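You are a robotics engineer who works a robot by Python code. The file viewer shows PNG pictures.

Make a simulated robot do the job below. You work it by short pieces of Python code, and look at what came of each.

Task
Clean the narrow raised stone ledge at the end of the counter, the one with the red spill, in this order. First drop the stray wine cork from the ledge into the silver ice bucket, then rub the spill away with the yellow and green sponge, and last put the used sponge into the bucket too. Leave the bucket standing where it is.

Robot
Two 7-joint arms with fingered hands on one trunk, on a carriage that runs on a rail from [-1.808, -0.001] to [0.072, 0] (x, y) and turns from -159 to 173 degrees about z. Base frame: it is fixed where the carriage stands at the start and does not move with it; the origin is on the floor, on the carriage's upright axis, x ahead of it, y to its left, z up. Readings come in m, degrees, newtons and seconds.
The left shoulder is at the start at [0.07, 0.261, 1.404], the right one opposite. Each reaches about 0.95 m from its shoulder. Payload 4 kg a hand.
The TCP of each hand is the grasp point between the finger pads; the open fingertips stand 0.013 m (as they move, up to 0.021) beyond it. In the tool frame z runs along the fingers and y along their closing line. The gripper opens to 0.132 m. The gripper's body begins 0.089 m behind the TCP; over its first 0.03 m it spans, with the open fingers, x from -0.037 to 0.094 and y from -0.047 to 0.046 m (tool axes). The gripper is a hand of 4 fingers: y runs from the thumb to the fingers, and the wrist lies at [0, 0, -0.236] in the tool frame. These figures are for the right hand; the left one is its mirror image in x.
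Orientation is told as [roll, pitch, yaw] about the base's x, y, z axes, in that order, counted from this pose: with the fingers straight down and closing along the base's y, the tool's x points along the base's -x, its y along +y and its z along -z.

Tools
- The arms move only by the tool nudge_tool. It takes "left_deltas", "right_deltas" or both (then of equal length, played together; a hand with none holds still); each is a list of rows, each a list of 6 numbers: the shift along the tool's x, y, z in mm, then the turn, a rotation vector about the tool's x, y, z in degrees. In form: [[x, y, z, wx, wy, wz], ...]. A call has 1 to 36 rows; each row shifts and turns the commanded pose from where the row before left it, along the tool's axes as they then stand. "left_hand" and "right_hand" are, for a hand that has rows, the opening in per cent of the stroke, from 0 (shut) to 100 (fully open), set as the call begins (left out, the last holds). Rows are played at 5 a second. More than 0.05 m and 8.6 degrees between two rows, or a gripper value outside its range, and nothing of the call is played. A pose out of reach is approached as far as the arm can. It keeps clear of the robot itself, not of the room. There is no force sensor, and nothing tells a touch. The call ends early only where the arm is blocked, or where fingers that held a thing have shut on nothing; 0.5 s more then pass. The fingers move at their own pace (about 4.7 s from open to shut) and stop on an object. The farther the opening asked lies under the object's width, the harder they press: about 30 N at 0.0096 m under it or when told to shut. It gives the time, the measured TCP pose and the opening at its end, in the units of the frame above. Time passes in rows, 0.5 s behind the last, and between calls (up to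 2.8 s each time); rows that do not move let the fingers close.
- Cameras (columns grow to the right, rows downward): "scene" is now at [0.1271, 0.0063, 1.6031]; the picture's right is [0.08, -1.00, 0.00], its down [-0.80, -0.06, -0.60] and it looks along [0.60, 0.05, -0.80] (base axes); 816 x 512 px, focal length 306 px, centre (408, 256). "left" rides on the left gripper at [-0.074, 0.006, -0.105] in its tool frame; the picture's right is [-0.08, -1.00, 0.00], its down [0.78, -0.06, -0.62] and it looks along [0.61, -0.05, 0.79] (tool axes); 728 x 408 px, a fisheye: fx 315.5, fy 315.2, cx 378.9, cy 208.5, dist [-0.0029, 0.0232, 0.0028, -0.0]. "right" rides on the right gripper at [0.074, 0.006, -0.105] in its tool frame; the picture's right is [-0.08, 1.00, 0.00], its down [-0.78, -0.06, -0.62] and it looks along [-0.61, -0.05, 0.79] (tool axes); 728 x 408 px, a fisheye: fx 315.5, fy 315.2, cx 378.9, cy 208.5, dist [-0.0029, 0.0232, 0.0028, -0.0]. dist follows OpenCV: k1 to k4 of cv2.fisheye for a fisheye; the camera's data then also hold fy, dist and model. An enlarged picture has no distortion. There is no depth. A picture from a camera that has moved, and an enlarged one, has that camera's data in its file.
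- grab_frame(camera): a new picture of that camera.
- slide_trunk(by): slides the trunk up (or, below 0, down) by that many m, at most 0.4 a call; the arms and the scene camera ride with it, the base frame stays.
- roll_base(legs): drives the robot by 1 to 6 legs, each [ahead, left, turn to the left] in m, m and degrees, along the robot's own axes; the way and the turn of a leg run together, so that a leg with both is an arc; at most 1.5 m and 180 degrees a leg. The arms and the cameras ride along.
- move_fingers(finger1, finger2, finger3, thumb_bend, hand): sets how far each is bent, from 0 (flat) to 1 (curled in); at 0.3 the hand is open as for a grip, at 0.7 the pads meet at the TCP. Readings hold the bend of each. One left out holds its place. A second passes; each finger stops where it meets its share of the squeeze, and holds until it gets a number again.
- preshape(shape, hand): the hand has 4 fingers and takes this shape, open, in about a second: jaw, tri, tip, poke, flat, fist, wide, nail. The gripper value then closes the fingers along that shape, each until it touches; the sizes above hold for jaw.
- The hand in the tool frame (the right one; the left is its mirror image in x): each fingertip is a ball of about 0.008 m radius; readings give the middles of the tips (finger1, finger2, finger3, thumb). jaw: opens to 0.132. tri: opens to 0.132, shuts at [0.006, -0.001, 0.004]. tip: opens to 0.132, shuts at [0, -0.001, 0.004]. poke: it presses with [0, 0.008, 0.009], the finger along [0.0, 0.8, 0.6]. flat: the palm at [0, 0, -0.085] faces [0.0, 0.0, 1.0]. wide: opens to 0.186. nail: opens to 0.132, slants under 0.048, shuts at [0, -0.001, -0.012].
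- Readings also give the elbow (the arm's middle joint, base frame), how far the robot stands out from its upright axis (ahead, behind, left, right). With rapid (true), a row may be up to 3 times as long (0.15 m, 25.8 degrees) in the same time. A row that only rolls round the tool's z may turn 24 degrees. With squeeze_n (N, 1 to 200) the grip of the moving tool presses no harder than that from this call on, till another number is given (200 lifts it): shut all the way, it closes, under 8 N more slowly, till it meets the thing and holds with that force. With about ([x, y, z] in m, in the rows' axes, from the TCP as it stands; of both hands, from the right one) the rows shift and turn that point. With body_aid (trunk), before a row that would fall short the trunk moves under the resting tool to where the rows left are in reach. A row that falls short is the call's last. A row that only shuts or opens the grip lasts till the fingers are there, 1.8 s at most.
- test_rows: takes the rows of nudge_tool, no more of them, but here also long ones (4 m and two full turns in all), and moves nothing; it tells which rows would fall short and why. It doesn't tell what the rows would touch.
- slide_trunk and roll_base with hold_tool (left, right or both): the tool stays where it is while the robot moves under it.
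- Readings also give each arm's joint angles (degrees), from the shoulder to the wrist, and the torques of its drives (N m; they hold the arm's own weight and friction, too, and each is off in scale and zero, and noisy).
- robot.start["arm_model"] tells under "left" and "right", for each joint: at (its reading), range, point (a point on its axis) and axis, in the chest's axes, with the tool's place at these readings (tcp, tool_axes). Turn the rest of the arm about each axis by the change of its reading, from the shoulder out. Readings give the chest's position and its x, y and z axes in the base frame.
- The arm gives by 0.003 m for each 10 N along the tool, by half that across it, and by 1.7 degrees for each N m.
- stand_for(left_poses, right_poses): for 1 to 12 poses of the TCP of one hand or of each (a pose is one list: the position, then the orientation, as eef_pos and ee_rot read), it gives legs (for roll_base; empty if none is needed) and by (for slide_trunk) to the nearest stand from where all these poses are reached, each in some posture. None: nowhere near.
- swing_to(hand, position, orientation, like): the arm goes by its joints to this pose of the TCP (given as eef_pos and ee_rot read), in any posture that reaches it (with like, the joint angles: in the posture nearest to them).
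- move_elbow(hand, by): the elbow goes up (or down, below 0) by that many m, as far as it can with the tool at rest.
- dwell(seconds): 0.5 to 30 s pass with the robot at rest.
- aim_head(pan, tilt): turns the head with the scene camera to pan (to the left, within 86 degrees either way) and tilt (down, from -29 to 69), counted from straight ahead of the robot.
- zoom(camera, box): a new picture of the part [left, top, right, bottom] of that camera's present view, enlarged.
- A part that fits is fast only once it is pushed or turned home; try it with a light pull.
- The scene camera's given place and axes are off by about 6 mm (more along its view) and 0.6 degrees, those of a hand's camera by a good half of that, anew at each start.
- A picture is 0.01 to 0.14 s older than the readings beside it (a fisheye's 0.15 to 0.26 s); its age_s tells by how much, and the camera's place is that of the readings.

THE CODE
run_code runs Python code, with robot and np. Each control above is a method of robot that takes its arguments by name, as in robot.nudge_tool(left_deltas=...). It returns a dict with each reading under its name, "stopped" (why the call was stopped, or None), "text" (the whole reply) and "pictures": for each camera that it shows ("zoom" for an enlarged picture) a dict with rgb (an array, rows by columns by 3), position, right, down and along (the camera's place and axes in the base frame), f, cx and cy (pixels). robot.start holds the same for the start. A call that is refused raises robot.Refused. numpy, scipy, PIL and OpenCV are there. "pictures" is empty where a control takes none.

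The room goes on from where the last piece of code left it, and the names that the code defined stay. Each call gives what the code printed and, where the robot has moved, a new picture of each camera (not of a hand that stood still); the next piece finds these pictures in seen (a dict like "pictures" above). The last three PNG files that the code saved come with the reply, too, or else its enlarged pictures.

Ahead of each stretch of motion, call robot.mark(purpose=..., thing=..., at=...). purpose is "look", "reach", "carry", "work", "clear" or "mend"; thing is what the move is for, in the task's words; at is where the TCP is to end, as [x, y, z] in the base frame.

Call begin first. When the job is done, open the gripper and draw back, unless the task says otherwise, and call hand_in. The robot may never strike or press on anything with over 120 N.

Request:
begin()

```text
The code runs in /workdir/runs/start0.
time: 0.0
left_eef_pos: [0.518, 0.4367, 1.3043]
left_ee_rot: [0.0, 0.0, 0.0]
left_width: 0.1317
left_shape: jaw
left_bend: [0.3, 0.3, 0.3, 0.3]
left_fingertips: [[-0.0225, 0.0736, 0.005], [0.0002, 0.0736, 0.005], [0.0228, 0.0741, 0.0049], [-0.001, -0.0758, 0.0041]]
left_joint angles: [-25.6, 132.4, 12.0, 91.7, -51.0, 72.4, -80.2]
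left_joint torques: [15.09, 11.2, 6.93, -4.53, 0.86, 0.13, -0.19]
left_elbow: [0.2054, 0.5316, 1.6228]
right_eef_pos: [0.4718, -0.1083, 1.3776]
right_ee_rot: [-0.1, 0.1, -0.1]
right_width: 0.1321
right_shape: jaw
right_bend: [0.3, 0.3, 0.3, 0.3]
right_fingertips: [[0.023, 0.0742, 0.0048], [-0.0004, 0.074, 0.0053], [-0.0234, 0.0743, 0.0049], [0.0001, -0.075, 0.0034]]
right_joint angles: [109.9, 31.2, -76.0, 116.4, 116.7, -103.1, 0.5]
right_joint torques: [17.03, -1.55, 6.96, -3.26, -0.66, -0.13, -0.04]
right_elbow: [0.3829, -0.4265, 1.5255]
trunk travel left (down, up): [-0.882, 0.058]
robot x, y, heading: [-0.0005, 0.0022, -0.2]
stands out: [0.618, 2.018, 0.608, 0.499]
chest position: [0.0001, -0.0001, 1.4038]
chest axes: [[1.0, 0.0, 0.0], [0.0, 1.0, 0.0], [0.0, 0.0, 1.0]]
head pan, tilt: [4.6, 53.3]
at 0 s; pictures: scene, right, left
```

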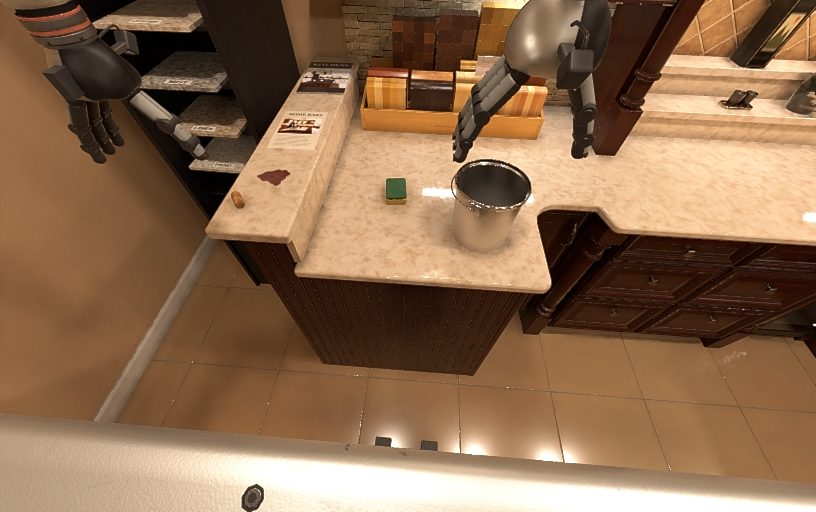

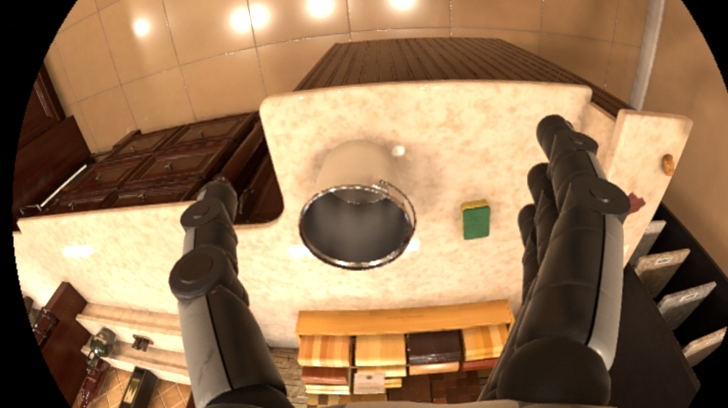

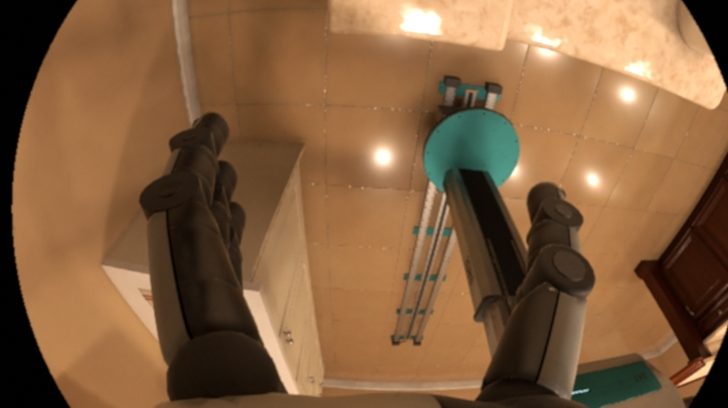

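```python
print(robot.start.keys())
for k,p in robot.start['pictures'].items():
    print(k,{a:(b if a!='rgb' else b.shape) for a,b in p.items()})
print(robot.start['arm_model'])
z1=robot.zoom(camera='scene',box=[190,130,330,270])
z2=robot.zoom(camera='scene',box=[360,140,560,280])
z3=robot.zoom(camera='right',box=[580,90,720,240])
for z in (z1,z2,z3):
    print({a:(b if a!='rgb' else b.shape) for a,b in z['pictures']['zoom'].items()})
```

```text
dict_keys(['stopped', 'text', 'time', 'left_eef_pos', 'left_ee_rot', 'left_width', 'left_shape', 'left_bend', 'left_fingertips', 'left_joint angles', 'left_joint torques', 'left_elbow', 'right_eef_pos', 'right_ee_rot', 'right_width', 'right_shape', 'right_bend', 'right_fingertips', 'right_joint angles', 'right_joint torques', 'right_elbow', 'trunk travel left (down, up)', 'robot x, y, heading', 'stands out', 'chest position', 'chest axes', 'head pan, tilt', 'pictures', 'arm_model'])
scene {'position': array([0.1271, 0.0063, 1.6031]), 'right': array([ 0.0804, -0.9968,  0.    ]), 'down': array([-0.7992, -0.0645, -0.5976]), 'along': array([ 0.5957,  0.048 , -0.8018]), 'f': 305.5, 'cx': 408.0, 'cy': 256.0, 'age_s': 0.019, 'rgb': (512, 816, 3)}
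right {'position': array([ 0.3977, -0.1035,  1.482 ]), 'right': array([ 0.0773,  0.997 , -0.0016]), 'down': array([ 0.7848, -0.0599,  0.6168]), 'along': array([ 0.6149, -0.049 , -0.7871]), 'f': 315.5, 'cx': 378.9, 'cy': 208.5, 'fy': 315.2, 'dist': array([-0.0029,  0.0232,  0.0028, -0.    ]), 'model': 'fisheye', 'age_s': 0.194, 'rgb': (408, 728, 3)}
left {'position': array([0.5928, 0.4418, 1.4072]), 'right': array([ 7.860e-02, -9.969e-01, -4.000e-04]), 'down': array([-0.784 , -0.062 ,  0.6177]), 'along': array([-0.6158, -0.0481, -0.7864]), 'f': 315.5, 'cx': 378.9, 'cy': 208.5, 'fy': 315.2, 'dist': array([-0.0029,  0.0232,  0.0028, -0.    ]), 'model': 'fisheye', 'age_s': 0.22, 'rgb': (408, 728, 3)}
{'left': {'at': [-25.59, 132.43, 11.96, 91.71, -51.0, 72.38, -80.21], 'range': [[-66.0, 170.0], [-23.0, 147.0], [-147.0, 147.0], [2.0, 144.0], [-164.0, 164.0], [-115.0, 115.0], [-172.0, 172.0]], 'point': [[0.07, 0.1879, 0.0], [0.07, 0.261, 0.0], [0.1026, 0.3435, 0.068], [0.2083, 0.5316, 0.2178], [0.3176, 0.5375, 0.2046], [0.5177, 0.4373, 0.1366], [0.5177, 0.4373, 0.0816]], 'axis': [[0.0, -1.0, 0.0], [0.9019, 0.0, -0.432], [-0.2915, -0.738, -0.6086], [-0.125, 0.6601, -0.7407], [-0.9393, 0.1617, 0.3026], [0.1697, 0.9855, 0.0001], [-0.0001, -0.0001, 1.0]], 'slides': [False, False, False, False, False, False, False], 'tcp': [0.5177, 0.4373, -0.0997], 'tool_axes': [[-1.0, -0.0003, -0.0001], [-0.0003, 1.0, 0.0001], [0.0001, 0.0001, -1.0]]}, 'right': {'at': [109.9, 31.17, -75.99, 116.42, 116.74, -103.14, 0.52], 'range': [[-66.0, 170.0], [-23.0, 147.0], [-147.0, 147.0], [2.0, 144.0], [-164.0, 164.0], [-115.0, 115.0], [-172.0, 172.0]], 'point': [[0.07, -0.188, 0.0], [0.07, -0.2611, 0.0], [0.1599, -0.3189, 0.0326], [0.382, -0.4279, 0.121], [0.4091, -0.3279, 0.1588], [0.4718, -0.1085, 0.2099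], [0.4718, -0.1085, 0.1549]], 'axis': [[0.0, -1.0, 0.0], [0.3405, 0.0, -0.9403], [0.8045, -0.5175, 0.2913], [-0.4481, -0.2071, 0.8697], [-0.0089, 0.9738, 0.2273], [1.0, 0.0091, 0.0001], [0.0001, 0.0, -1.0]], 'slides': [False, False, False, False, False, False, False], 'tcp': [0.4718, -0.1085, -0.0265], 'tool_axes': [[-1.0, 0.0, -0.0001], [0.0, 1.0, 0.0], [0.0001, 0.0, -1.0]]}}
{'position': array([0.1271, 0.0063, 1.6031]), 'right': array([ 0.0804, -0.9968,  0.    ]), 'down': array([-0.7992, -0.0645, -0.5976]), 'along': array([ 0.5957,  0.048 , -0.8018]), 'f': 1117.4, 'cx': 949.3, 'cy': 460.8, 'age_s': 0.019, 'rgb': (512, 816, 3)}
{'position': array([0.1271, 0.0063, 1.6031]), 'right': array([ 0.0804, -0.9968,  0.    ]), 'down': array([-0.7992, -0.0645, -0.5976]), 'along': array([ 0.5957,  0.048 , -0.8018]), 'f': 1117.4, 'cx': 217.8, 'cy': 424.2, 'age_s': 0.019, 'rgb': (512, 816, 3)}
{'position': array([ 0.3977, -0.1035,  1.482 ]), 'right': array([ 0.0773,  0.997 , -0.0016]), 'down': array([ 0.7848, -0.0599,  0.6168]), 'along': array([ 0.6149, -0.049 , -0.7871]), 'f': 640.3, 'cx': -474.1, 'cy': 520.9, 'age_s': 0.194, 'rgb': (728, 728, 3)}
at 0 s; pictures: 002_zoom.png, 003_zoom.png, 004_zoom.png
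```

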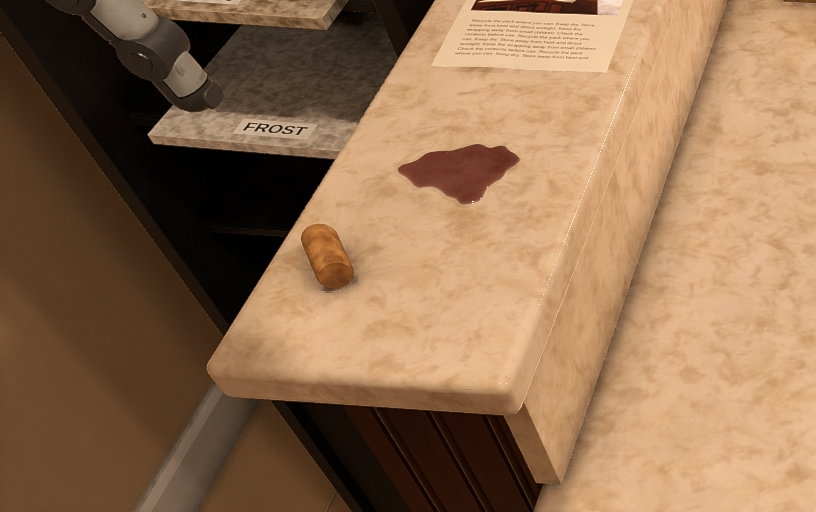

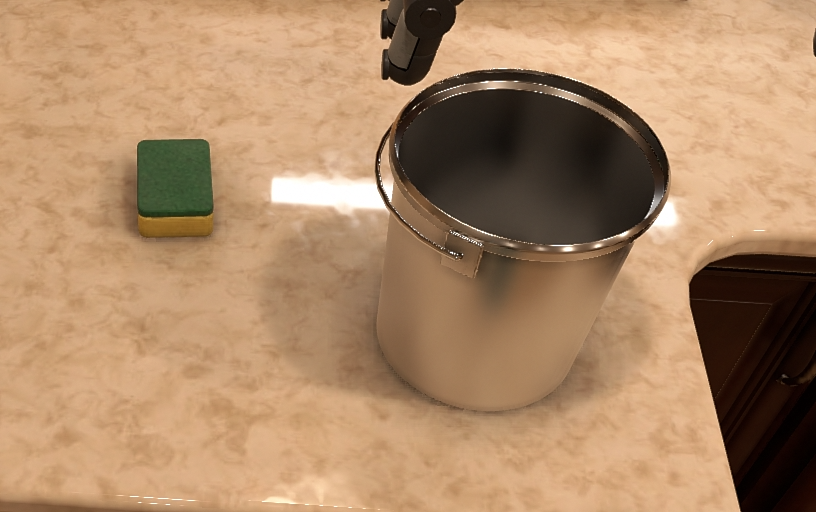

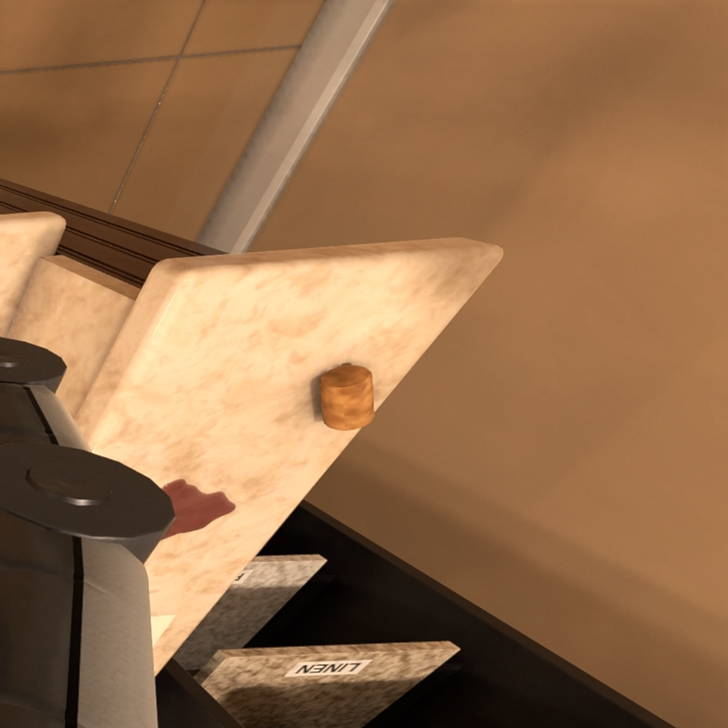

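```python
import cv2
from PIL import Image
from scipy.spatial.transform import Rotation as Ro
def ray(p,u,v):
    if p.get('model')=='fisheye':
        K=np.array([[p['f'],0,p['cx']],[0,p['fy'],p['cy']],[0,0,1]])
        xd=(u-p['cx'])/p['f']; yd=(v-p['cy'])/p['fy']; td=np.hypot(xd,yd)
        k=p['dist']; t=td
        for _ in range(30):
            t=t-(t*(1+k[0]*t**2+k[1]*t**4+k[2]*t**6+k[3]*t**8)-td)/(1+3*k[0]*t**2+5*k[1]*t**4+7*k[2]*t**6+9*k[3]*t**8)
        d=np.sin(t)*(xd*p['right']+yd*p['down'])/td+np.cos(t)*p['along']
    else:
        d=(u-p['cx'])/p['f']*p['right']+(v-p['cy'])/p.get('fy',p['f'])*p['down']+p['along']
    return np.array(p['position']),d/np.linalg.norm(d)
def proj(p,X):
    d=np.array(X)-p['position']; x,y,z=d@p['right'],d@p['down'],d@p['along']
    if p.get('model')=='fisheye':
        r=np.hypot(x,y); t=np.arctan2(r,z); k=p['dist']
        td=t*(1+k[0]*t**2+k[1]*t**4+k[2]*t**6+k[3]*t**8)
        return np.array([p['cx']+p['f']*td*x/r,p['cy']+p['fy']*td*y/r])
    return np.array([p['cx']+p['f']*x/z,p['cy']+p.get('fy',p['f'])*y/z])
def tri(*rs):
    A=np.zeros((3,3));b=np.zeros(3)
    for o,d in rs:
        M=np.eye(3)-np.outer(d,d);A+=M;b+=M@o
    X=np.linalg.solve(A,b)
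    return X.round(4),[round(float(np.linalg.norm(np.cross(X-o,d))),4) for o,d in rs]
def onz(p,u,v,z):
    o,d=ray(p,u,v); return (o+d*(z-o[2])/d[2]).round(4)
def Z(cam,box): return robot.zoom(camera=cam,box=box)['pictures']['zoom']
P0=robot.start['pictures']
Z1,Z2,Z3=[z['pictures']['zoom'] for z in (z1,z2,z3)]
Z4=Z('right',[440,185,510,255])
Z5=Z('right',[285,125,435,275])
Z6=Z('scene',[370,165,425,215])
print('cork',tri(ray(Z1,327,257),ray(Z3,347,397)))
print('spill left tip',tri(ray(Z1,398,170),ray(Z3,235,507)))
print('ledge corner',tri(ray(Z1,208,366),ray(Z3,502,251)))
print('ledge corner R',tri(ray(Z1,515,392),ray(Z3,168,268)))
```

```text
cork (array([0.664 , 0.4804, 1.0613]), [0.0062, 0.0062])
spill left tip (array([0.7762, 0.4792, 1.0463]), [0.0063, 0.0063])
ledge corner (array([0.5691, 0.525 , 1.049 ]), [0.0074, 0.0074])
ledge corner R (array([0.5654, 0.3183, 1.0459]), [0.0085, 0.0085])
at 0 s; pictures: 005_zoom.png, 006_zoom.png, 007_zoom.png
```

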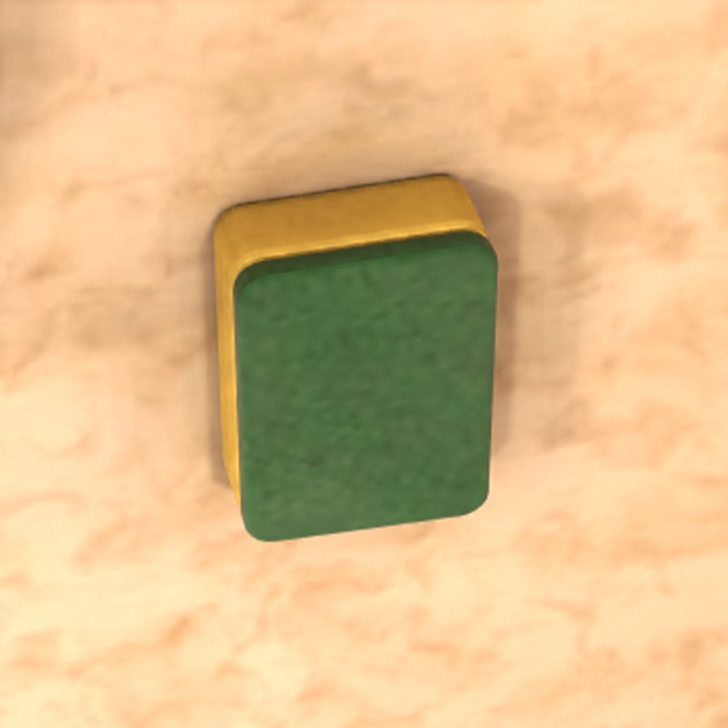

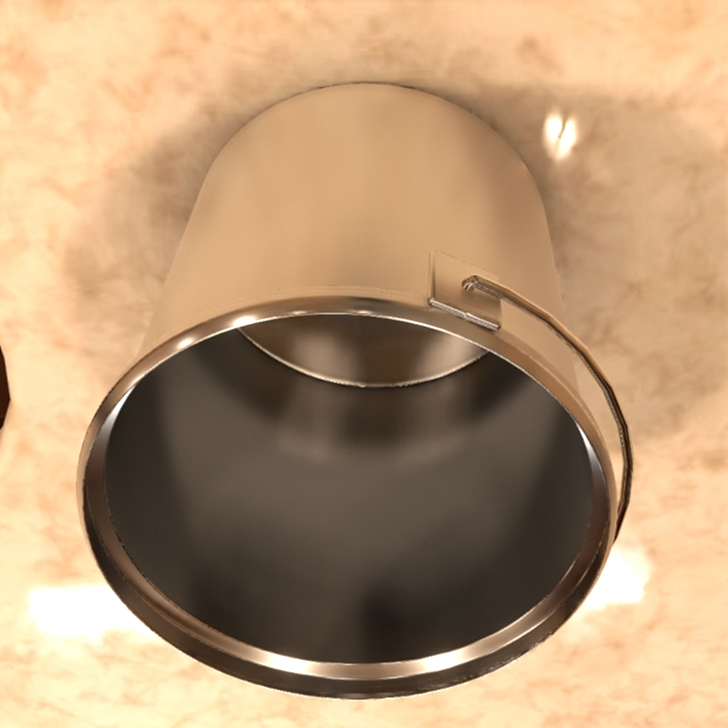

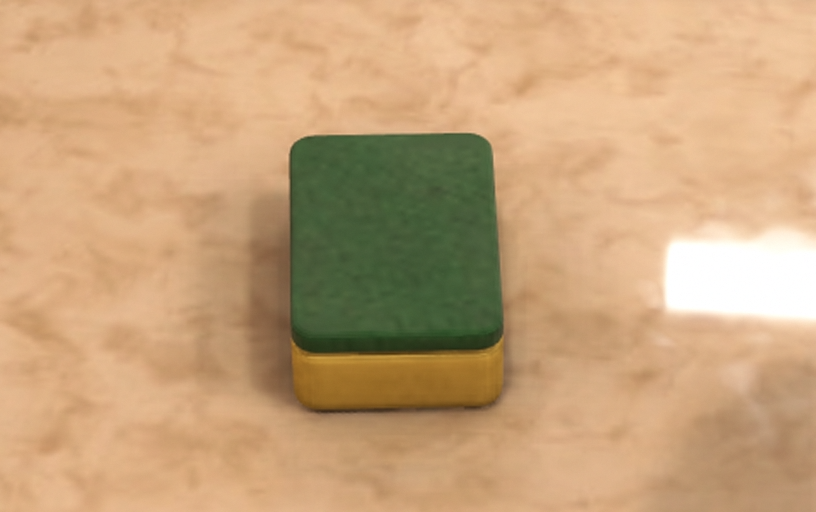

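```python
pairs={'near-left top':((291,335),(498,235)),'near-right top':((503,331),(236,280)),'far-left top':((290,136),(488,510)),'far-right top':((492,132),(243,545)),'near bottom mid':((398,408),(338,190))}
for k,(a,b) in pairs.items(): print(k,tri(ray(Z6,*a),ray(Z4,*b)))
print('lug',tri(ray(Z2,459,256),ray(Z5,470,285)))
print('plate',tri(ray(Z2,450,232),ray(Z5,499,328)),tri(ray(Z2,483,243),ray(Z5,430,302)))
print('counter corner R',tri(ray(P0['scene'],549,288),ray(P0['right'],262,102)))
print('counter corner L',tri(ray(P0['scene'],296,273),ray(P0['right'],590,89)))
for z in (1.07,1.08,1.09,1.1,1.11):
    a=np.array([onz(Z2,u,v,z) for u,v in [(391,150),(510,69),(668,178),(560,250),(440,82),(630,110),(430,208),(640,228)]])
    b=np.array([onz(Z5,u,v,z) for u,v in [(82,490),(350,698),(616,510),(340,303),(140,610),(560,625),(150,360),(540,365)]])
    def fit(a):
        A=np.c_[2*a[:,:2],np.ones(len(a))];s=np.linalg.lstsq(A,(a[:,:2]**2).sum(1),rcond=None)[0]
        return s[:2].round(4),np.sqrt(s[2]+s[0]**2+s[1]**2).round(4)
    print(z,fit(a),fit(b))
Z7=Z('scene',[218,180,258,220])
Z8=Z('right',[650,145,690,185])
Z9=Z('left',[300,0,728,150])
```

```text
near-left top (array([0.8617, 0.1326, 0.9141]), [0.0078, 0.0078])
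near-right top (array([0.8755, 0.066 , 0.9089]), [0.0074, 0.0074])
far-left top (array([0.9755, 0.149 , 0.9008]), [0.0066, 0.0066])
far-right top (array([0.9896, 0.0802, 0.8956]), [0.0069, 0.0069])
near bottom mid (array([0.872 , 0.1007, 0.8761]), [0.0072, 0.0072])
lug (array([ 0.6692, -0.1159,  1.073 ]), [0.006, 0.006])
plate (array([ 0.6793, -0.1077,  1.0846]), [0.0053, 0.0053]) (array([ 0.6615, -0.1279,  1.0933]), [0.0064, 0.0064])
counter corner R (array([ 0.5608, -0.3329,  0.9211]), [0.008, 0.008])
counter corner L (array([0.5743, 0.356 , 0.8786]), [0.0063, 0.0063])
1.07 (array([ 0.7862, -0.167 ]), np.float64(0.0991)) (array([ 0.7719, -0.1746]), np.float64(0.1014))
1.08 (array([ 0.7739, -0.1638]), np.float64(0.0973)) (array([ 0.7628, -0.1729]), np.float64(0.0989))
1.09 (array([ 0.7615, -0.1605]), np.float64(0.0954)) (array([ 0.7537, -0.1712]), np.float64(0.0964))
1.1 (array([ 0.7491, -0.1573]), np.float64(0.0936)) (array([ 0.7446, -0.1695]), np.float64(0.094))
1.11 (array([ 0.7367, -0.154 ]), np.float64(0.0917)) (array([ 0.7356, -0.1677]), np.float64(0.0915))
at 0 s; pictures: 008_zoom.png, 009_zoom.png, 010_zoom.png
```

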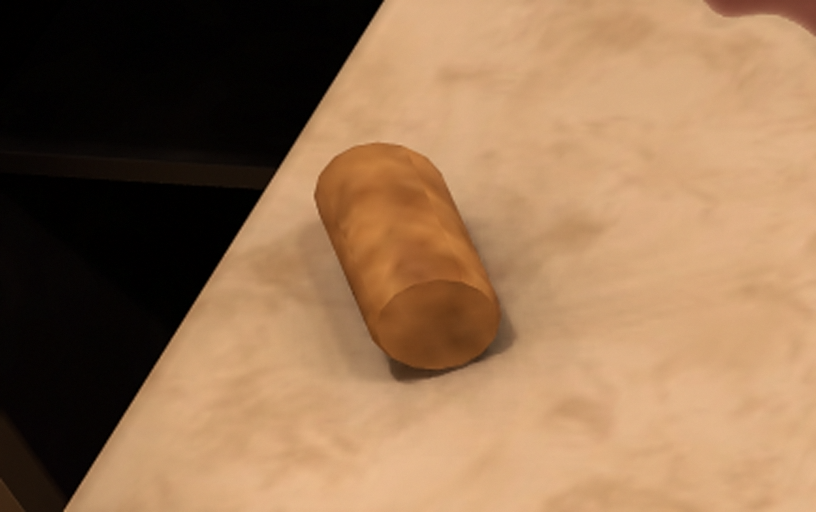

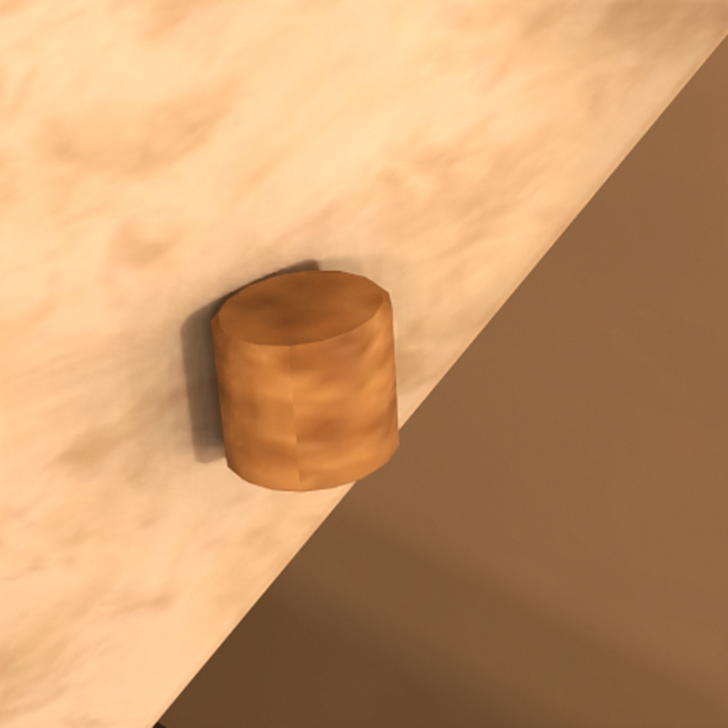

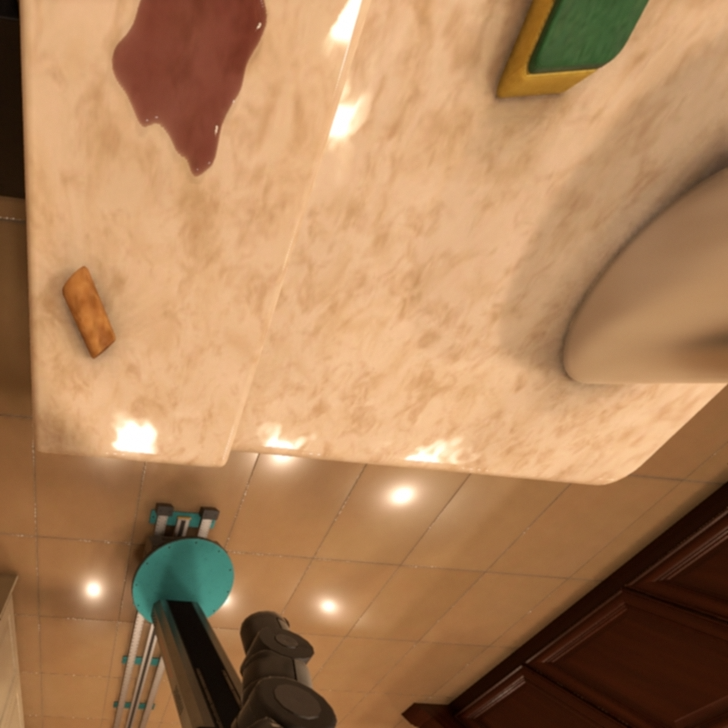

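```python
print({a:(b if a!='rgb' else b.shape) for a,b in Z9.items()})
print('cork s-l',tri(ray(Z7,407,256),ray(Z9,89,312)),'r-l',tri(ray(Z8,306,381),ray(Z9,89,312)))
print('spill tip s-l',tri(ray(Z1,470,204),ray(Z9,197,175)))
print('spill left s-l',tri(ray(Z1,398,170),ray(Z9,113,62)),'r-l',tri(ray(Z3,235,507),ray(Z9,113,62)))
print('corner s-l',tri(ray(Z1,208,366),ray(Z9,37,451)),'r-l',tri(ray(Z3,502,251),ray(Z9,37,451)))
print('cornerR s-l',tri(ray(Z1,517,395),ray(Z9,225,465)),'r-l',tri(ray(Z3,163,265),ray(Z9,225,465)))
print('sponge s-l',tri(ray(Z6,299,406),ray(Z9,499,96)),'r-l',tri(ray(Z4,460,178),ray(Z9,499,96)))
Z10=Z('scene',[245,155,305,200])
Z11=Z('left',[300,0,560,20])
Z12=Z('scene',[240,60,400,200])
```

```text
{'position': array([0.5928, 0.4418, 1.4072]), 'right': array([ 7.860e-02, -9.969e-01, -4.000e-04]), 'down': array([-0.784 , -0.062 ,  0.6177]), 'along': array([-0.6158, -0.0481, -0.7864]), 'f': 297.8, 'cx': 89.3, 'cy': 638.5, 'age_s': 0.22, 'rgb': (728, 728, 3)}
cork s-l (array([0.6397, 0.4503, 1.0991]), [0.0059, 0.0059]) r-l (array([0.6473, 0.4465, 1.0796]), [0.0, 0.0])
spill tip s-l (array([0.7069, 0.386 , 1.0878]), [0.0019, 0.0019])
spill left s-l (array([0.7326, 0.443 , 1.0946]), [0.0039, 0.0039]) r-l (array([0.7487, 0.4403, 1.0689]), [0.0008, 0.0008])
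corner s-l (array([0.551 , 0.4925, 1.0856]), [0.0069, 0.0069]) r-l (array([0.5551, 0.4892, 1.067 ]), [0.0018, 0.0018])
cornerR s-l (array([0.5543, 0.3078, 1.0714]), [0.0034, 0.0034]) r-l (array([0.5546, 0.2976, 1.0526]), [0.0001, 0.0001])
sponge s-l (array([0.8142, 0.126 , 0.9415]), [0.0029, 0.0029]) r-l (array([0.8271, 0.1101, 0.9224]), [0.0008, 0.0008])
at 0 s; pictures: 011_zoom.png, 012_zoom.png, 013_zoom.png
```

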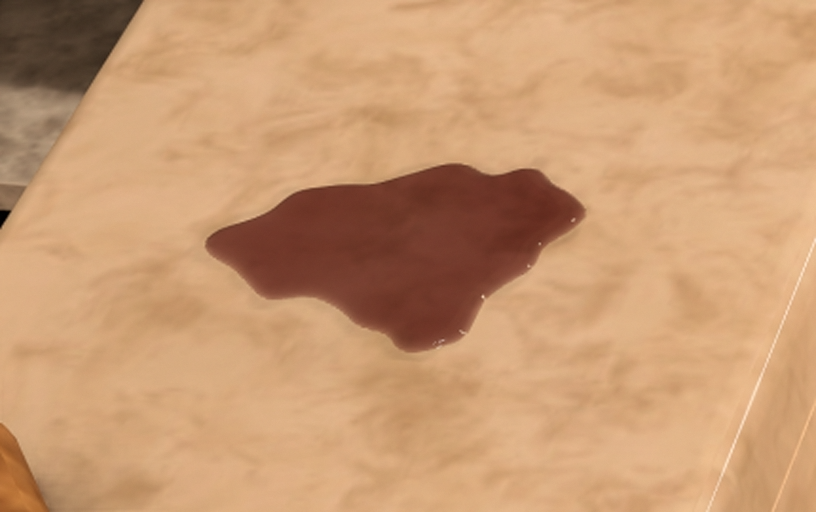

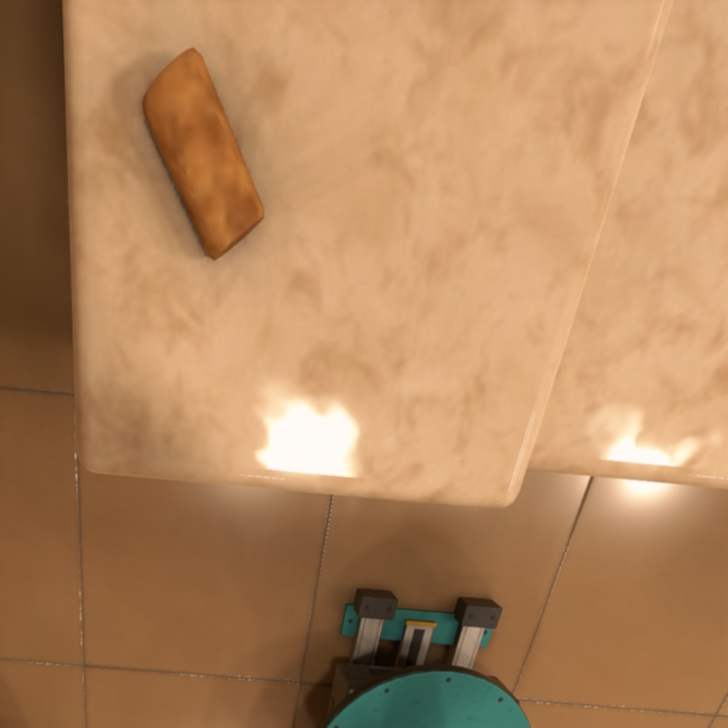

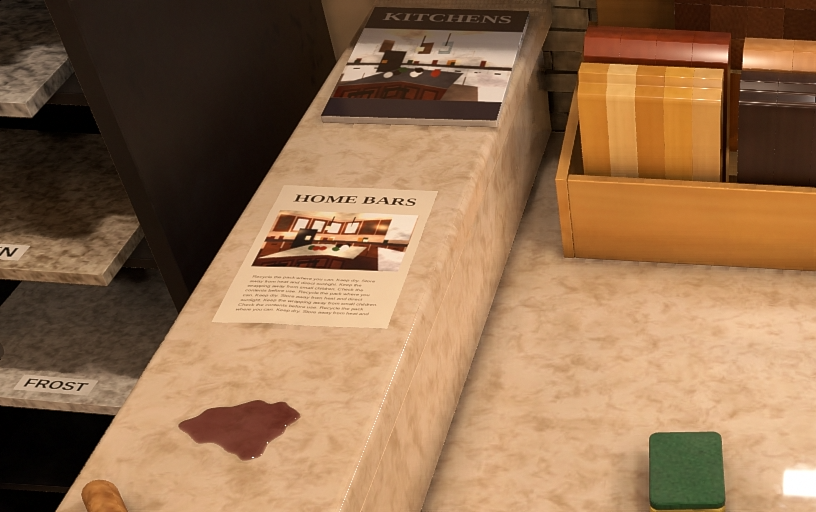

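```python
from scipy.optimize import least_squares
R0=np.diag([-1.,1,-1])
def Rm(rpy): return Ro.from_euler('xyz',rpy,degrees=True).as_matrix()@R0
def rpy(R): return Ro.from_matrix(R@R0).as_euler('xyz',degrees=True).round(1)
def adj(p,e):
    q=dict(p); B=np.c_[p['right'],p['down'],p['along']]
    B2=B@Ro.from_rotvec(e[3:]).as_matrix()
    q['position']=p['position']+B@e[:3]; q['right'],q['down'],q['along']=B2.T
    return q
obs={'cork':[(0,Z7,407,256),(1,Z8,306,381),(2,Z11,203,156)],
'sp_near':[(0,Z10,420,351),(2,Z9,197,175)],
'sp_left':[(0,Z10,205,245),(1,Z3,235,507),(2,Z9,113,66)],
'sp_notch':[(0,Z10,262,297),(1,Z3,220,491),(2,Z9,143,125)],
'cornerL':[(0,Z1,208,366),(1,Z3,502,251),(2,Z11,86,470)],
's_nl':[(0,Z6,291,335),(1,Z4,498,235),(2,Z9,527,73)],'s_nr':[(0,Z6,503,331),(1,Z4,236,280)],'s_fl':[(0,Z6,290,136),(1,Z4,488,510)],'s_fr':[(0,Z6,492,132),(1,Z4,243,545)],
's_b':[(0,Z6,299,406),(1,Z4,460,178),(2,Z9,499,96)],
'lug':[(0,Z2,459,256),(1,Z5,470,285)],'pl1':[(0,Z2,450,232),(1,Z5,499,328)],'pl2':[(0,Z2,483,243),(1,Z5,430,302)]}
names=list(obs)
X0=np.array([tri(*[ray(p,u,v) for c,p,u,v in obs[n]])[0] for n in names])
sig=np.array([[.005,.005,.008]+[np.radians(.5)]*3,[.003]*3+[np.radians(.3)]*3,[.003]*3+[np.radians(.3)]*3])
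def res(x):
    E=x[:18].reshape(3,6);X=dict(zip(names,x[18:].reshape(-1,3)));r=list((E/sig).ravel())
    for n in names:
        for c,p,u,v in obs[n]:
            o,d=ray(adj(p,E[c]),u,v); r+=list(np.cross(X[n]-o,d)/0.0012)
    for a,b in [('sp_near','sp_left'),('sp_notch','sp_left'),('s_nl','s_nr'),('s_nl','s_fl'),('s_nl','s_fr'),('pl1','pl2')]: r.append((X[a][2]-X[b][2])/0.0005)
    r.append((X['cork'][2]-0.012-X['sp_left'][2])/0.001); r.append((X['cornerL'][2]+0.004-X['sp_left'][2])/0.003)
    return np.array(r)
s=least_squares(res,np.r_[np.zeros(18),X0.ravel()],x_scale=0.01)
E=s.x[:18].reshape(3,6); print(s.cost); print((E[:,:3]*1000).round(1),np.degrees(E[:,3:]).round(2))
for n,X in zip(names,s.x[18:].reshape(-1,3)): print(n,X.round(4))
zc=s.x[20]
q=adj(Z11,E[2]); c=[onz(q,*uv,zc) for uv in [(143,101),(195,47),(264,215),(213,260)]]; print(c)
a=(c[0]+c[1])/2-(c[2]+c[3])/2; print('len',np.linalg.norm(a),'yaw',np.degrees(np.arctan2(a[1],a[0])),'dia',np.linalg.norm(c[0]-c[1]),np.linalg.norm(c[2]-c[3]))
print(robot.stand_for(left_poses=[[0.647,0.447,1.09,0,0,35]])['text'])
print(robot.stand_for(left_poses=[[0.73,-0.165,1.14,0,0,0],[0.87,0.085,0.94,0,0,5],[0.78,0.39,1.09,0,0,0]])['text'])
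```

```text
8.091270538957676
[[ 2.1  0.7  5. ]
 [ 0.4 -0.4 -0.5]
 [-0.3  0.1 -0.6]] [[-0.15  0.88 -0.23]
 [ 0.06  0.16  0.04]
 [ 0.05 -0.01 -0.05]]
cork [0.6458 0.447  1.0819]
sp_near [0.7159 0.3814 1.0703]
sp_left [0.7471 0.4414 1.0704]
sp_notch [0.7301 0.421  1.0705]
cornerL [0.5549 0.4898 1.069 ]
s_nl [0.8262 0.1148 0.9485]
s_nr [0.8353 0.0512 0.9485]
s_fl [0.9198 0.1258 0.9485]
s_fr [0.9278 0.0616 0.9485]
s_b [0.8261 0.1124 0.9231]
lug [ 0.6534 -0.1188  1.0901]
pl1 [ 0.6593 -0.1104  1.1058]
pl2 [ 0.6492 -0.1308  1.1058]
[array([0.6573, 0.4671, 1.0819]), array([0.6696, 0.4514, 1.0819]), array([0.6348, 0.4254, 1.0819]), array([0.6223, 0.4417, 1.0819])]
len 0.04334166586553874 yaw 36.367547892323266 dia 0.0199444227793135 0.020541178155110796
legs: [[0.0696, 0.0, 0.0]]
by: 0.0
legs: [[0.0696, 0.0, 0.0], [0.0, 0.0, -60.0]]
by: -0.1
at 0 s; pictures: scene
```

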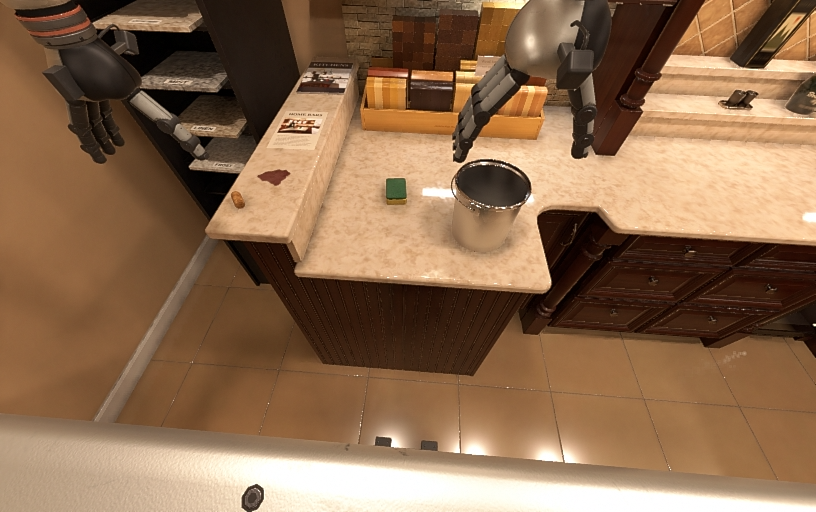

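```python
AM=robot.start['arm_model']
def fk(q,side='left'):
    m=AM[side];R=np.eye(3);t=np.zeros(3);pts=[]
    for i in range(7):
        p=np.array(m['point'][i]);a=np.array(m['axis'][i])
        pts.append(R@p+t)
        Ri=Ro.from_rotvec(a*np.radians(q[i]-m['at'][i])).as_matrix()
        t=R@(p-Ri@p)+t;R=R@Ri
    return R@np.array(m['tcp'])+t,R@np.array(m['tool_axes']).T,pts
def ik(p,R,q0,base=(0,0,0),cz=1.4038):
    Rb=Ro.from_euler('z',base[2],degrees=True).as_matrix()
    pc=Rb.T@(np.array(p)-[base[0],base[1],cz]);Rc=Rb.T@R
    rg=np.array(AM['left']['range'])
    def f(q):
        a,b,_=fk(q);return np.r_[(a-pc)*1000,np.degrees(Ro.from_matrix(Rc.T@b).as_rotvec())*5,(q-q0)*0.01]
    s=least_squares(f,np.clip(q0,rg[:,0]+3,rg[:,1]-3),bounds=(rg[:,0]+2,rg[:,1]-2))
    el=Rb@fk(s.x)[2][3]+[base[0],base[1],cz]
    return s.x.round(0),round(float(np.linalg.norm(s.fun[:6])),1),el.round(2)
q0=np.array(robot.start['left_joint angles'])
T={'cork':([0.646,0.447,1.09],[0,0,36]),'bucket':([0.735,-0.168,1.13],[0,0,-20]),'sponge':([0.877,0.088,0.94],[0,0,6]),'spill':([0.77,0.39,1.095],[0,0,0]),'bucket2':([0.735,-0.168,1.11],[0,0,-20])}
for base,cz in [((0,0,0),1.404),((0.07,0,0),1.404),((0.07,0,-30),1.404),((0.07,0,-40),1.404),((0.07,0,-40),1.34),((0.07,0,-50),1.404)]:
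    print(base,cz);q=q0
    for n,(p,r) in T.items():
        o=ik(p,Rm(r),q,base,cz);print('  ',n,*o);q=o[0]
```

```text
(0, 0, 0) 1.404
   cork [-64. 145.  12.  67. -33.  51. -59.] 4.8 [0.36 0.47 1.51]
   bucket [-64. 145.  55.  98. -64.  38. -61.] 337.5 [0.37 0.45 1.53]
   sponge [-64. 145.  29.  86. -47.  25. -66.] 336.8 [0.36 0.46 1.52]
   spill [-64. 145.  21.  65. -39.  48. -90.] 96.5 [0.36 0.47 1.51]
   bucket2 [-64. 145.  53.  98. -64.  36. -62.] 343.3 [0.37 0.45 1.53]
(0.07, 0, 0) 1.404
   cork [-56. 139.  10.  82. -44.  47. -51.] 0.0 [0.39 0.5  1.54]
   bucket [-64. 145.  56. 102. -66.  39. -56.] 309.8 [0.44 0.45 1.53]
   sponge [-64. 145.  29.  89. -51.  27. -60.] 295.6 [0.43 0.46 1.52]
   spill [-64. 145.  21.  68. -41.  51. -87.] 46.4 [0.43 0.47 1.51]
   bucket2 [-64. 145.  54. 103. -66.  38. -56.] 315.7 [0.44 0.45 1.53]
(0.07, 0, -30) 1.404
   cork [ -3. 125. -62. 101. -38.  32. -64.] 0.0 [0.44 0.46 1.59]
   bucket [-64. 145.  44.  86. -62.  55. -45.] 77.6 [0.61 0.21 1.52]
   sponge [-64. 145.  -5.  82. -13.  24. -77.] 99.1 [0.62 0.23 1.51]
   spill [ -33.  127.  -36.   84.  -21.   39. -103.] 0.0 [0.53 0.39 1.57]
   bucket2 [-64. 145.  41.  87. -62.  52. -46.] 84.7 [0.62 0.21 1.52]
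(0.07, 0, -40) 1.404
   cork [ 13. 128. -89. 103. -31.  29. -76.] 0.0 [0.46 0.42 1.6 ]
   bucket [-64. 145.  36.  79. -58.  59. -45.] 2.6 [0.64 0.12 1.52]
   sponge [-64. 138. -14.  82.  -3.  23. -85.] 58.6 [0.65 0.18 1.5 ]
   spill [ -20.  127.  -62.   91.   -6.   34. -119.] 0.0 [0.56 0.34 1.59]
   bucket2 [-64. 145.  33.  81. -57.  55. -45.] 10.6 [0.65 0.12 1.52]
(0.07, 0, -40) 1.34
   cork [ 18. 135. -86. 103. -34.  38. -73.] 0.0 [0.42 0.42 1.57]
   bucket [-58. 145.  36.  79. -55.  66. -46.] 0.0 [0.63 0.13 1.49]
   sponge [-64. 141. -13.  75.  -5.  34. -81.] 13.7 [0.65 0.17 1.44]
   spill [ -13.  132.  -65.   91.   -9.   41. -116.] 0.0 [0.53 0.34 1.56]
   bucket2 [-60. 145.  36.  79. -56.  64. -46.] 0.0 [0.64 0.12 1.48]
(0.07, 0, -50) 1.404
   cork [  33.  133. -111.  100.  -33.   31.  -80.] 0.0 [0.45 0.41 1.59]
   bucket [  95.   61. -103.   87.  -87.   81.  -34.] 0.0 [0.69 0.16 1.41]
   sponge [  72.   76. -110.   61.  -74.   55.  -53.] 0.0 [0.66 0.26 1.36]
   spill [ 70. 121. -99.  81. -74.  66. -85.] 0.0 [0.47 0.45 1.46]
   bucket2 [ 88.  61. -96.  87. -91.  82. -34.] 0.0 [0.69 0.16 1.39]
at 0 s; pictures: none, as the robot has not moved
```

```python
qa=np.array([-56,139,10,82,-44,47,-51.])
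for base,cz in [((0.07,0,-50),1.404),((0.07,0,-50),1.31),((0.07,0,-55),1.31),((0.07,0,-60),1.31),((0.07,0,-55),1.26),((0.07,0,-60),1.404)]:
    print(base,cz);q=qa
    for n,(p,r) in list(T.items())[1:]:
        o=ik(p,Rm(r),q,base,cz);print('  ',n,*o);q=o[0]
a=Z('right',[0,0,330,330]);b=Z('left',[400,80,728,408])
```

```text
(0.07, 0, -50) 1.404
   bucket [-49. 141.  10.  91. -47.  48. -49.] 0.0 [0.65 0.08 1.57]
   sponge [-64. 122. -13.  75. -17.  28. -77.] 19.2 [0.68 0.18 1.46]
   spill [   1.  125.  -87.   91.   -5.   33. -125.] 0.0 [0.56 0.32 1.59]
   bucket2 [-50. 145.   4.  91. -40.  42. -54.] 0.0 [0.64 0.05 1.58]
(0.07, 0, -50) 1.31
   bucket [-38. 141.  10.  91. -44.  58. -51.] 0.0 [0.62 0.11 1.52]
   sponge [-48. 113.  -5.  72. -48.  48. -59.] 0.0 [0.66 0.24 1.38]
   spill [  21.  132.  -85.   87.  -32.   51. -105.] 0.0 [0.49 0.37 1.52]
   bucket2 [-39. 145.   4.  92. -38.  52. -55.] 0.0 [0.62 0.09 1.53]
(0.07, 0, -55) 1.31
   bucket [-31. 136.   2.  95. -47.  58. -49.] 0.0 [0.63 0.11 1.52]
   sponge [-31. 108. -22.  75. -50.  47. -59.] 0.0 [0.66 0.23 1.39]
   spill [  32.  134.  -95.   85.  -36.   53. -105.] 0.0 [0.49 0.36 1.51]
   bucket2 [-32. 145.  -9.  97. -33.  47. -59.] 0.0 [0.61 0.07 1.55]
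(0.07, 0, -60) 1.31
   bucket [-22. 133.  -8.  98. -48.  56. -49.] 0.0 [0.63 0.1  1.53]
   sponge [-15. 110. -46.  78. -42.  42. -65.] 0.0 [0.67 0.21 1.41]
   spill [  37.  137. -104.   84.  -35.   54. -108.] 0.0 [0.49 0.35 1.51]
   bucket2 [-26. 145. -20. 102. -29.  44. -63.] 0.0 [0.6  0.05 1.57]
(0.07, 0, -55) 1.26
   bucket [-26. 137.   3.  93. -45.  64. -50.] 0.0 [0.62 0.12 1.49]
   sponge [-20. 113. -30.  77. -48.  50. -60.] 0.0 [0.65 0.24 1.37]
   spill [  34.  138.  -90.   83.  -40.   61. -103.] 0.0 [0.47 0.37 1.47]
   bucket2 [-26. 145.  -8.  96. -34.  54. -59.] 0.0 [0.6  0.08 1.52]
(0.07, 0, -60) 1.404
   bucket [-34. 131.  -6.  98. -51.  45. -47.] 0.0 [0.66 0.07 1.59]
   sponge [-44.  98. -16.  68. -50.  40. -63.] 0.0 [0.68 0.21 1.42]
   spill [  37.  128. -113.   84.  -28.   41. -113.] 0.0 [0.53 0.34 1.56]
   bucket2 [ 83.  78. -91.  95. -92.  82. -33.] 0.0 [0.69 0.16 1.39]
at 0 s; pictures: 017_zoom.png, 018_zoom.png
```

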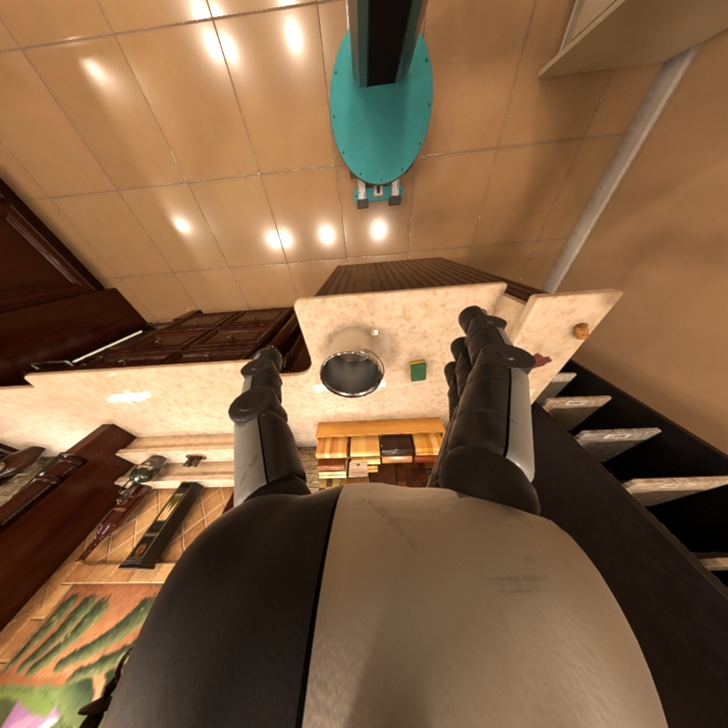

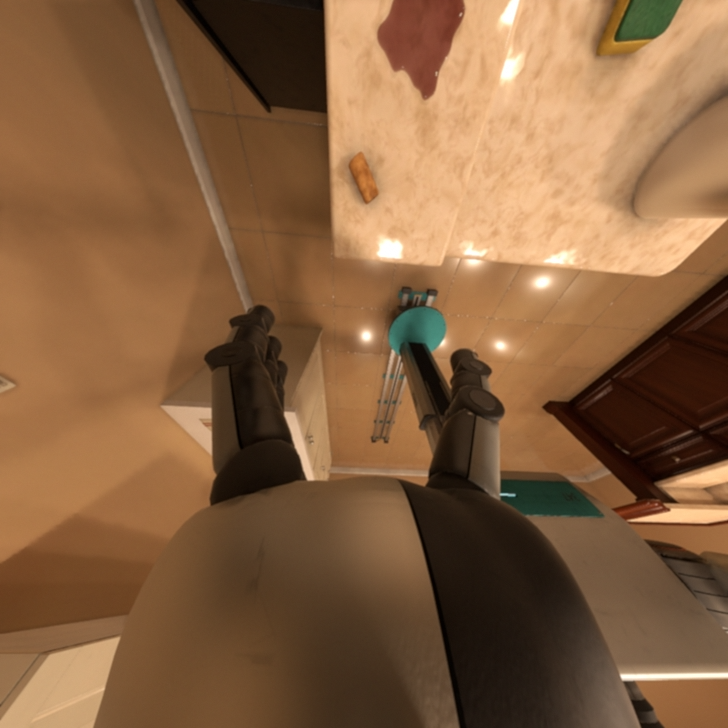

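```python
from scipy.interpolate import PchipInterpolator, CubicSpline
from scipy.spatial.transform import Slerp
cur={}
def sync(r):
    cur['p']=np.array(r['left_eef_pos'],float);cur['R']=Rm(r['left_ee_rot'])
def show(r,keys=('time','stopped','left_eef_pos','left_ee_rot','left_width','left_bend','left_fingertips','left_joint angles','left_joint torques','left_elbow','chest position')):
    for k in keys: print(k,r.get(k))
def torows(poses):
    p,R=cur['p'],cur['R'];rows=[]
    for p2,R2 in poses:
        rows.append([float(x) for x in np.r_[R.T@(p2-p)*1000,np.degrees(Ro.from_matrix(R.T@R2).as_rotvec())]]);p,R=p2,R2
    return rows
def path(ctrl,rot=None,vmax=0.04,wmax=7.5,nmin=2,rspan=(0,1)):
    # Bezier curve from the present pose, eased in and out
    from math import comb
    C=np.array([cur['p']]+[np.array(c,float) for c in ctrl]);m=len(C)-1
    t=np.linspace(0,1,400);B=sum(comb(m,i)*((t**i*(1-t)**(m-i))[:,None])*C[i] for i in range(m+1))
    s=np.r_[0,np.cumsum(np.linalg.norm(np.diff(B,axis=0),axis=1))];L=max(s[-1],1e-9)
    R1=cur['R'] if rot is None else Rm(rot);rv=Ro.from_matrix(cur['R'].T@R1).as_rotvec()
    for n in range(nmin,37):
        u=np.arange(1,n+1)/n;e=0.35*u+0.65*(3*u**2-2*u**3)
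        poses=[(np.array([np.interp(x*L,s,B[:,k]) for k in range(3)]),cur['R']@Ro.from_rotvec(rv*np.clip((x-rspan[0])/(rspan[1]-rspan[0]),0,1)).as_matrix()) for x in e]
        rw=np.array(torows(poses))
        if np.linalg.norm(rw[:,:3],axis=1).max()<=vmax*1000 and np.linalg.norm(rw[:,3:],axis=1).max()<=wmax: break
    return poses
def play(poses,**kw):
    r=robot.nudge_tool(left_deltas=torows(poses),**kw)
    cur['p'],cur['R']=poses[-1]
    print('cmd',cur['p'].round(4),rpy(cur['R']),'rows',len(poses));show(r)
    if r['stopped']: print(r['text']);sync(r)
    return r
print(ik([0.646,0.447,1.09],Rm([0,0,36]),q0,(0.07,0,0),1.304))
robot.mark(purpose='reach',thing='wine cork',at=[0.646,0.447,1.09])
r=robot.roll_base(legs=[[0.0696,0,0]]);show(r,('stopped','left_eef_pos','left_ee_rot','robot x, y, heading','chest position'))
r=robot.slide_trunk(by=-0.10);show(r);sync(r)
ps=path([[0.646,0.447,1.175],[0.646,0.447,1.135]],[0,0,36.4],nmin=9)
t=robot.test_rows(left_deltas=torows(ps));print(t['text'])
```

```text
(array([-44., 139.,   9.,  83., -44.,  57., -51.]), 0.0, array([0.36, 0.5 , 1.49]))
stopped None
left_eef_pos [0.5914, 0.4371, 1.3032]
left_ee_rot [0.0, 0.2, 0.0]
robot x, y, heading [0.0672, -0.0007, -0.3]
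chest position [0.0726, -0.0002, 1.4033]
time 3.4
stopped None
left_eef_pos [0.5874, 0.4373, 1.2057]
left_ee_rot [0.0, 0.1, -0.1]
left_width 0.1317
left_bend [0.3, 0.3, 0.3, 0.3]
left_fingertips [[-0.0225, 0.0736, 0.005], [0.0002, 0.0736, 0.005], [0.0228, 0.0741, 0.0049], [-0.001, -0.0758, 0.0041]]
left_joint angles [-25.6, 132.5, 12.0, 91.6, -50.9, 72.5, -80.3]
left_joint torques [14.52, 10.61, 7.01, -4.16, 0.85, 0.03, -0.1]
left_elbow [0.2794, 0.5301, 1.5231]
chest position [0.0693, 0.0007, 1.3042]
every row is in reach
left fingertips at the last pose, as now bent (base frame): [[0.62, 0.52, 1.129], [0.602, 0.507, 1.129], [0.583, 0.493, 1.129], [0.691, 0.386, 1.13]]
at 3 s; pictures: scene, right, left
```

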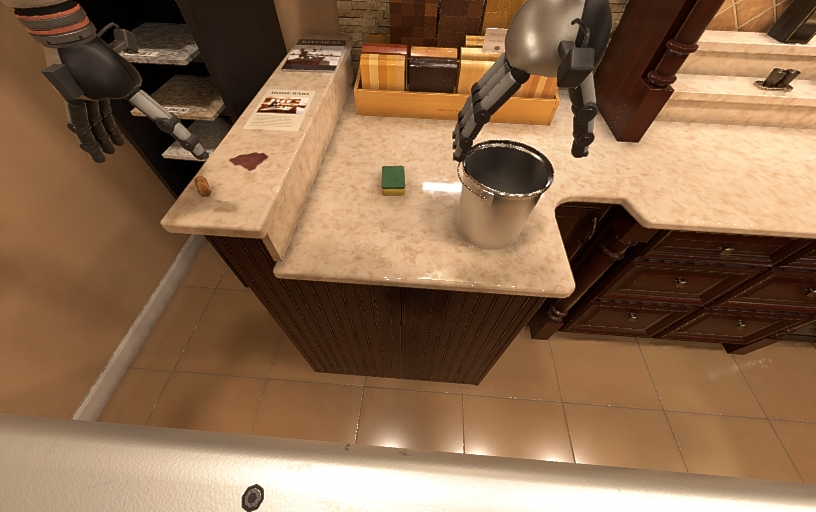

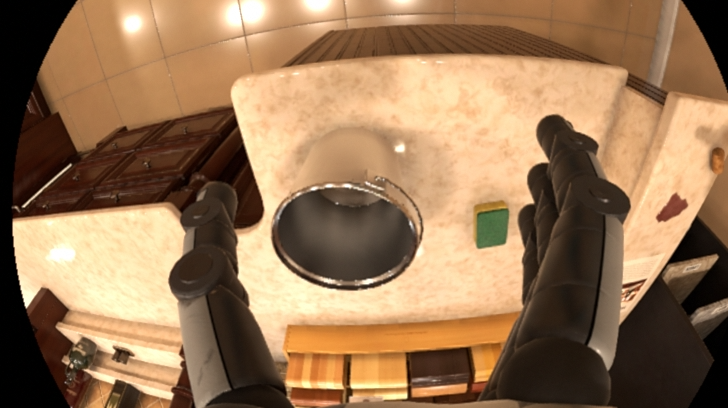

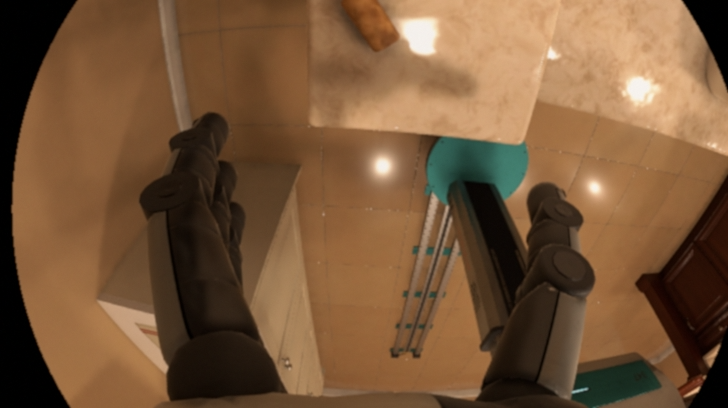

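```python
P1=dict(seen)
A1=Z('left',[320,0,420,60])
S1=Z('scene',[440,125,570,260]);RB1=Z('right',[260,120,440,300]);RS1=Z('right',[455,190,525,260])
r=play(ps,left_hand=40)
A2=Z('left',[300,50,450,200])
Image.fromarray(A1['rgb']).save('a1.png');Image.fromarray(A2['rgb']).save('a2.png')
S2=Z('scene',[110,90,270,220]);Image.fromarray(S2['rgb']).save('s2.png')
```

```text
cmd [0.646 0.447 1.135] [ 0.   0.  36.4] rows 9
time 5.6
stopped None
left_eef_pos [0.6463, 0.4478, 1.1322]
left_ee_rot [-0.1, 0.3, 36.4]
left_width 0.0498
left_bend [0.56, 0.56, 0.56, 0.54]
left_fingertips [[-0.0232, 0.0319, 0.0045], [-0.0006, 0.0304, 0.0055], [0.0222, 0.0311, 0.0054], [0.0001, -0.0346, 0.0032]]
left_joint angles [-41.3, 136.1, 14.3, 81.4, -47.3, 65.1, -49.2]
left_joint torques [18.42, 8.5, 6.97, -4.29, 0.8, 0.15, -0.13]
left_elbow [0.342, 0.5145, 1.4886]
chest position [0.0698, 0.001, 1.3049]
at 6 s; pictures: scene, left, a1.png, a2.png, s2.png
```

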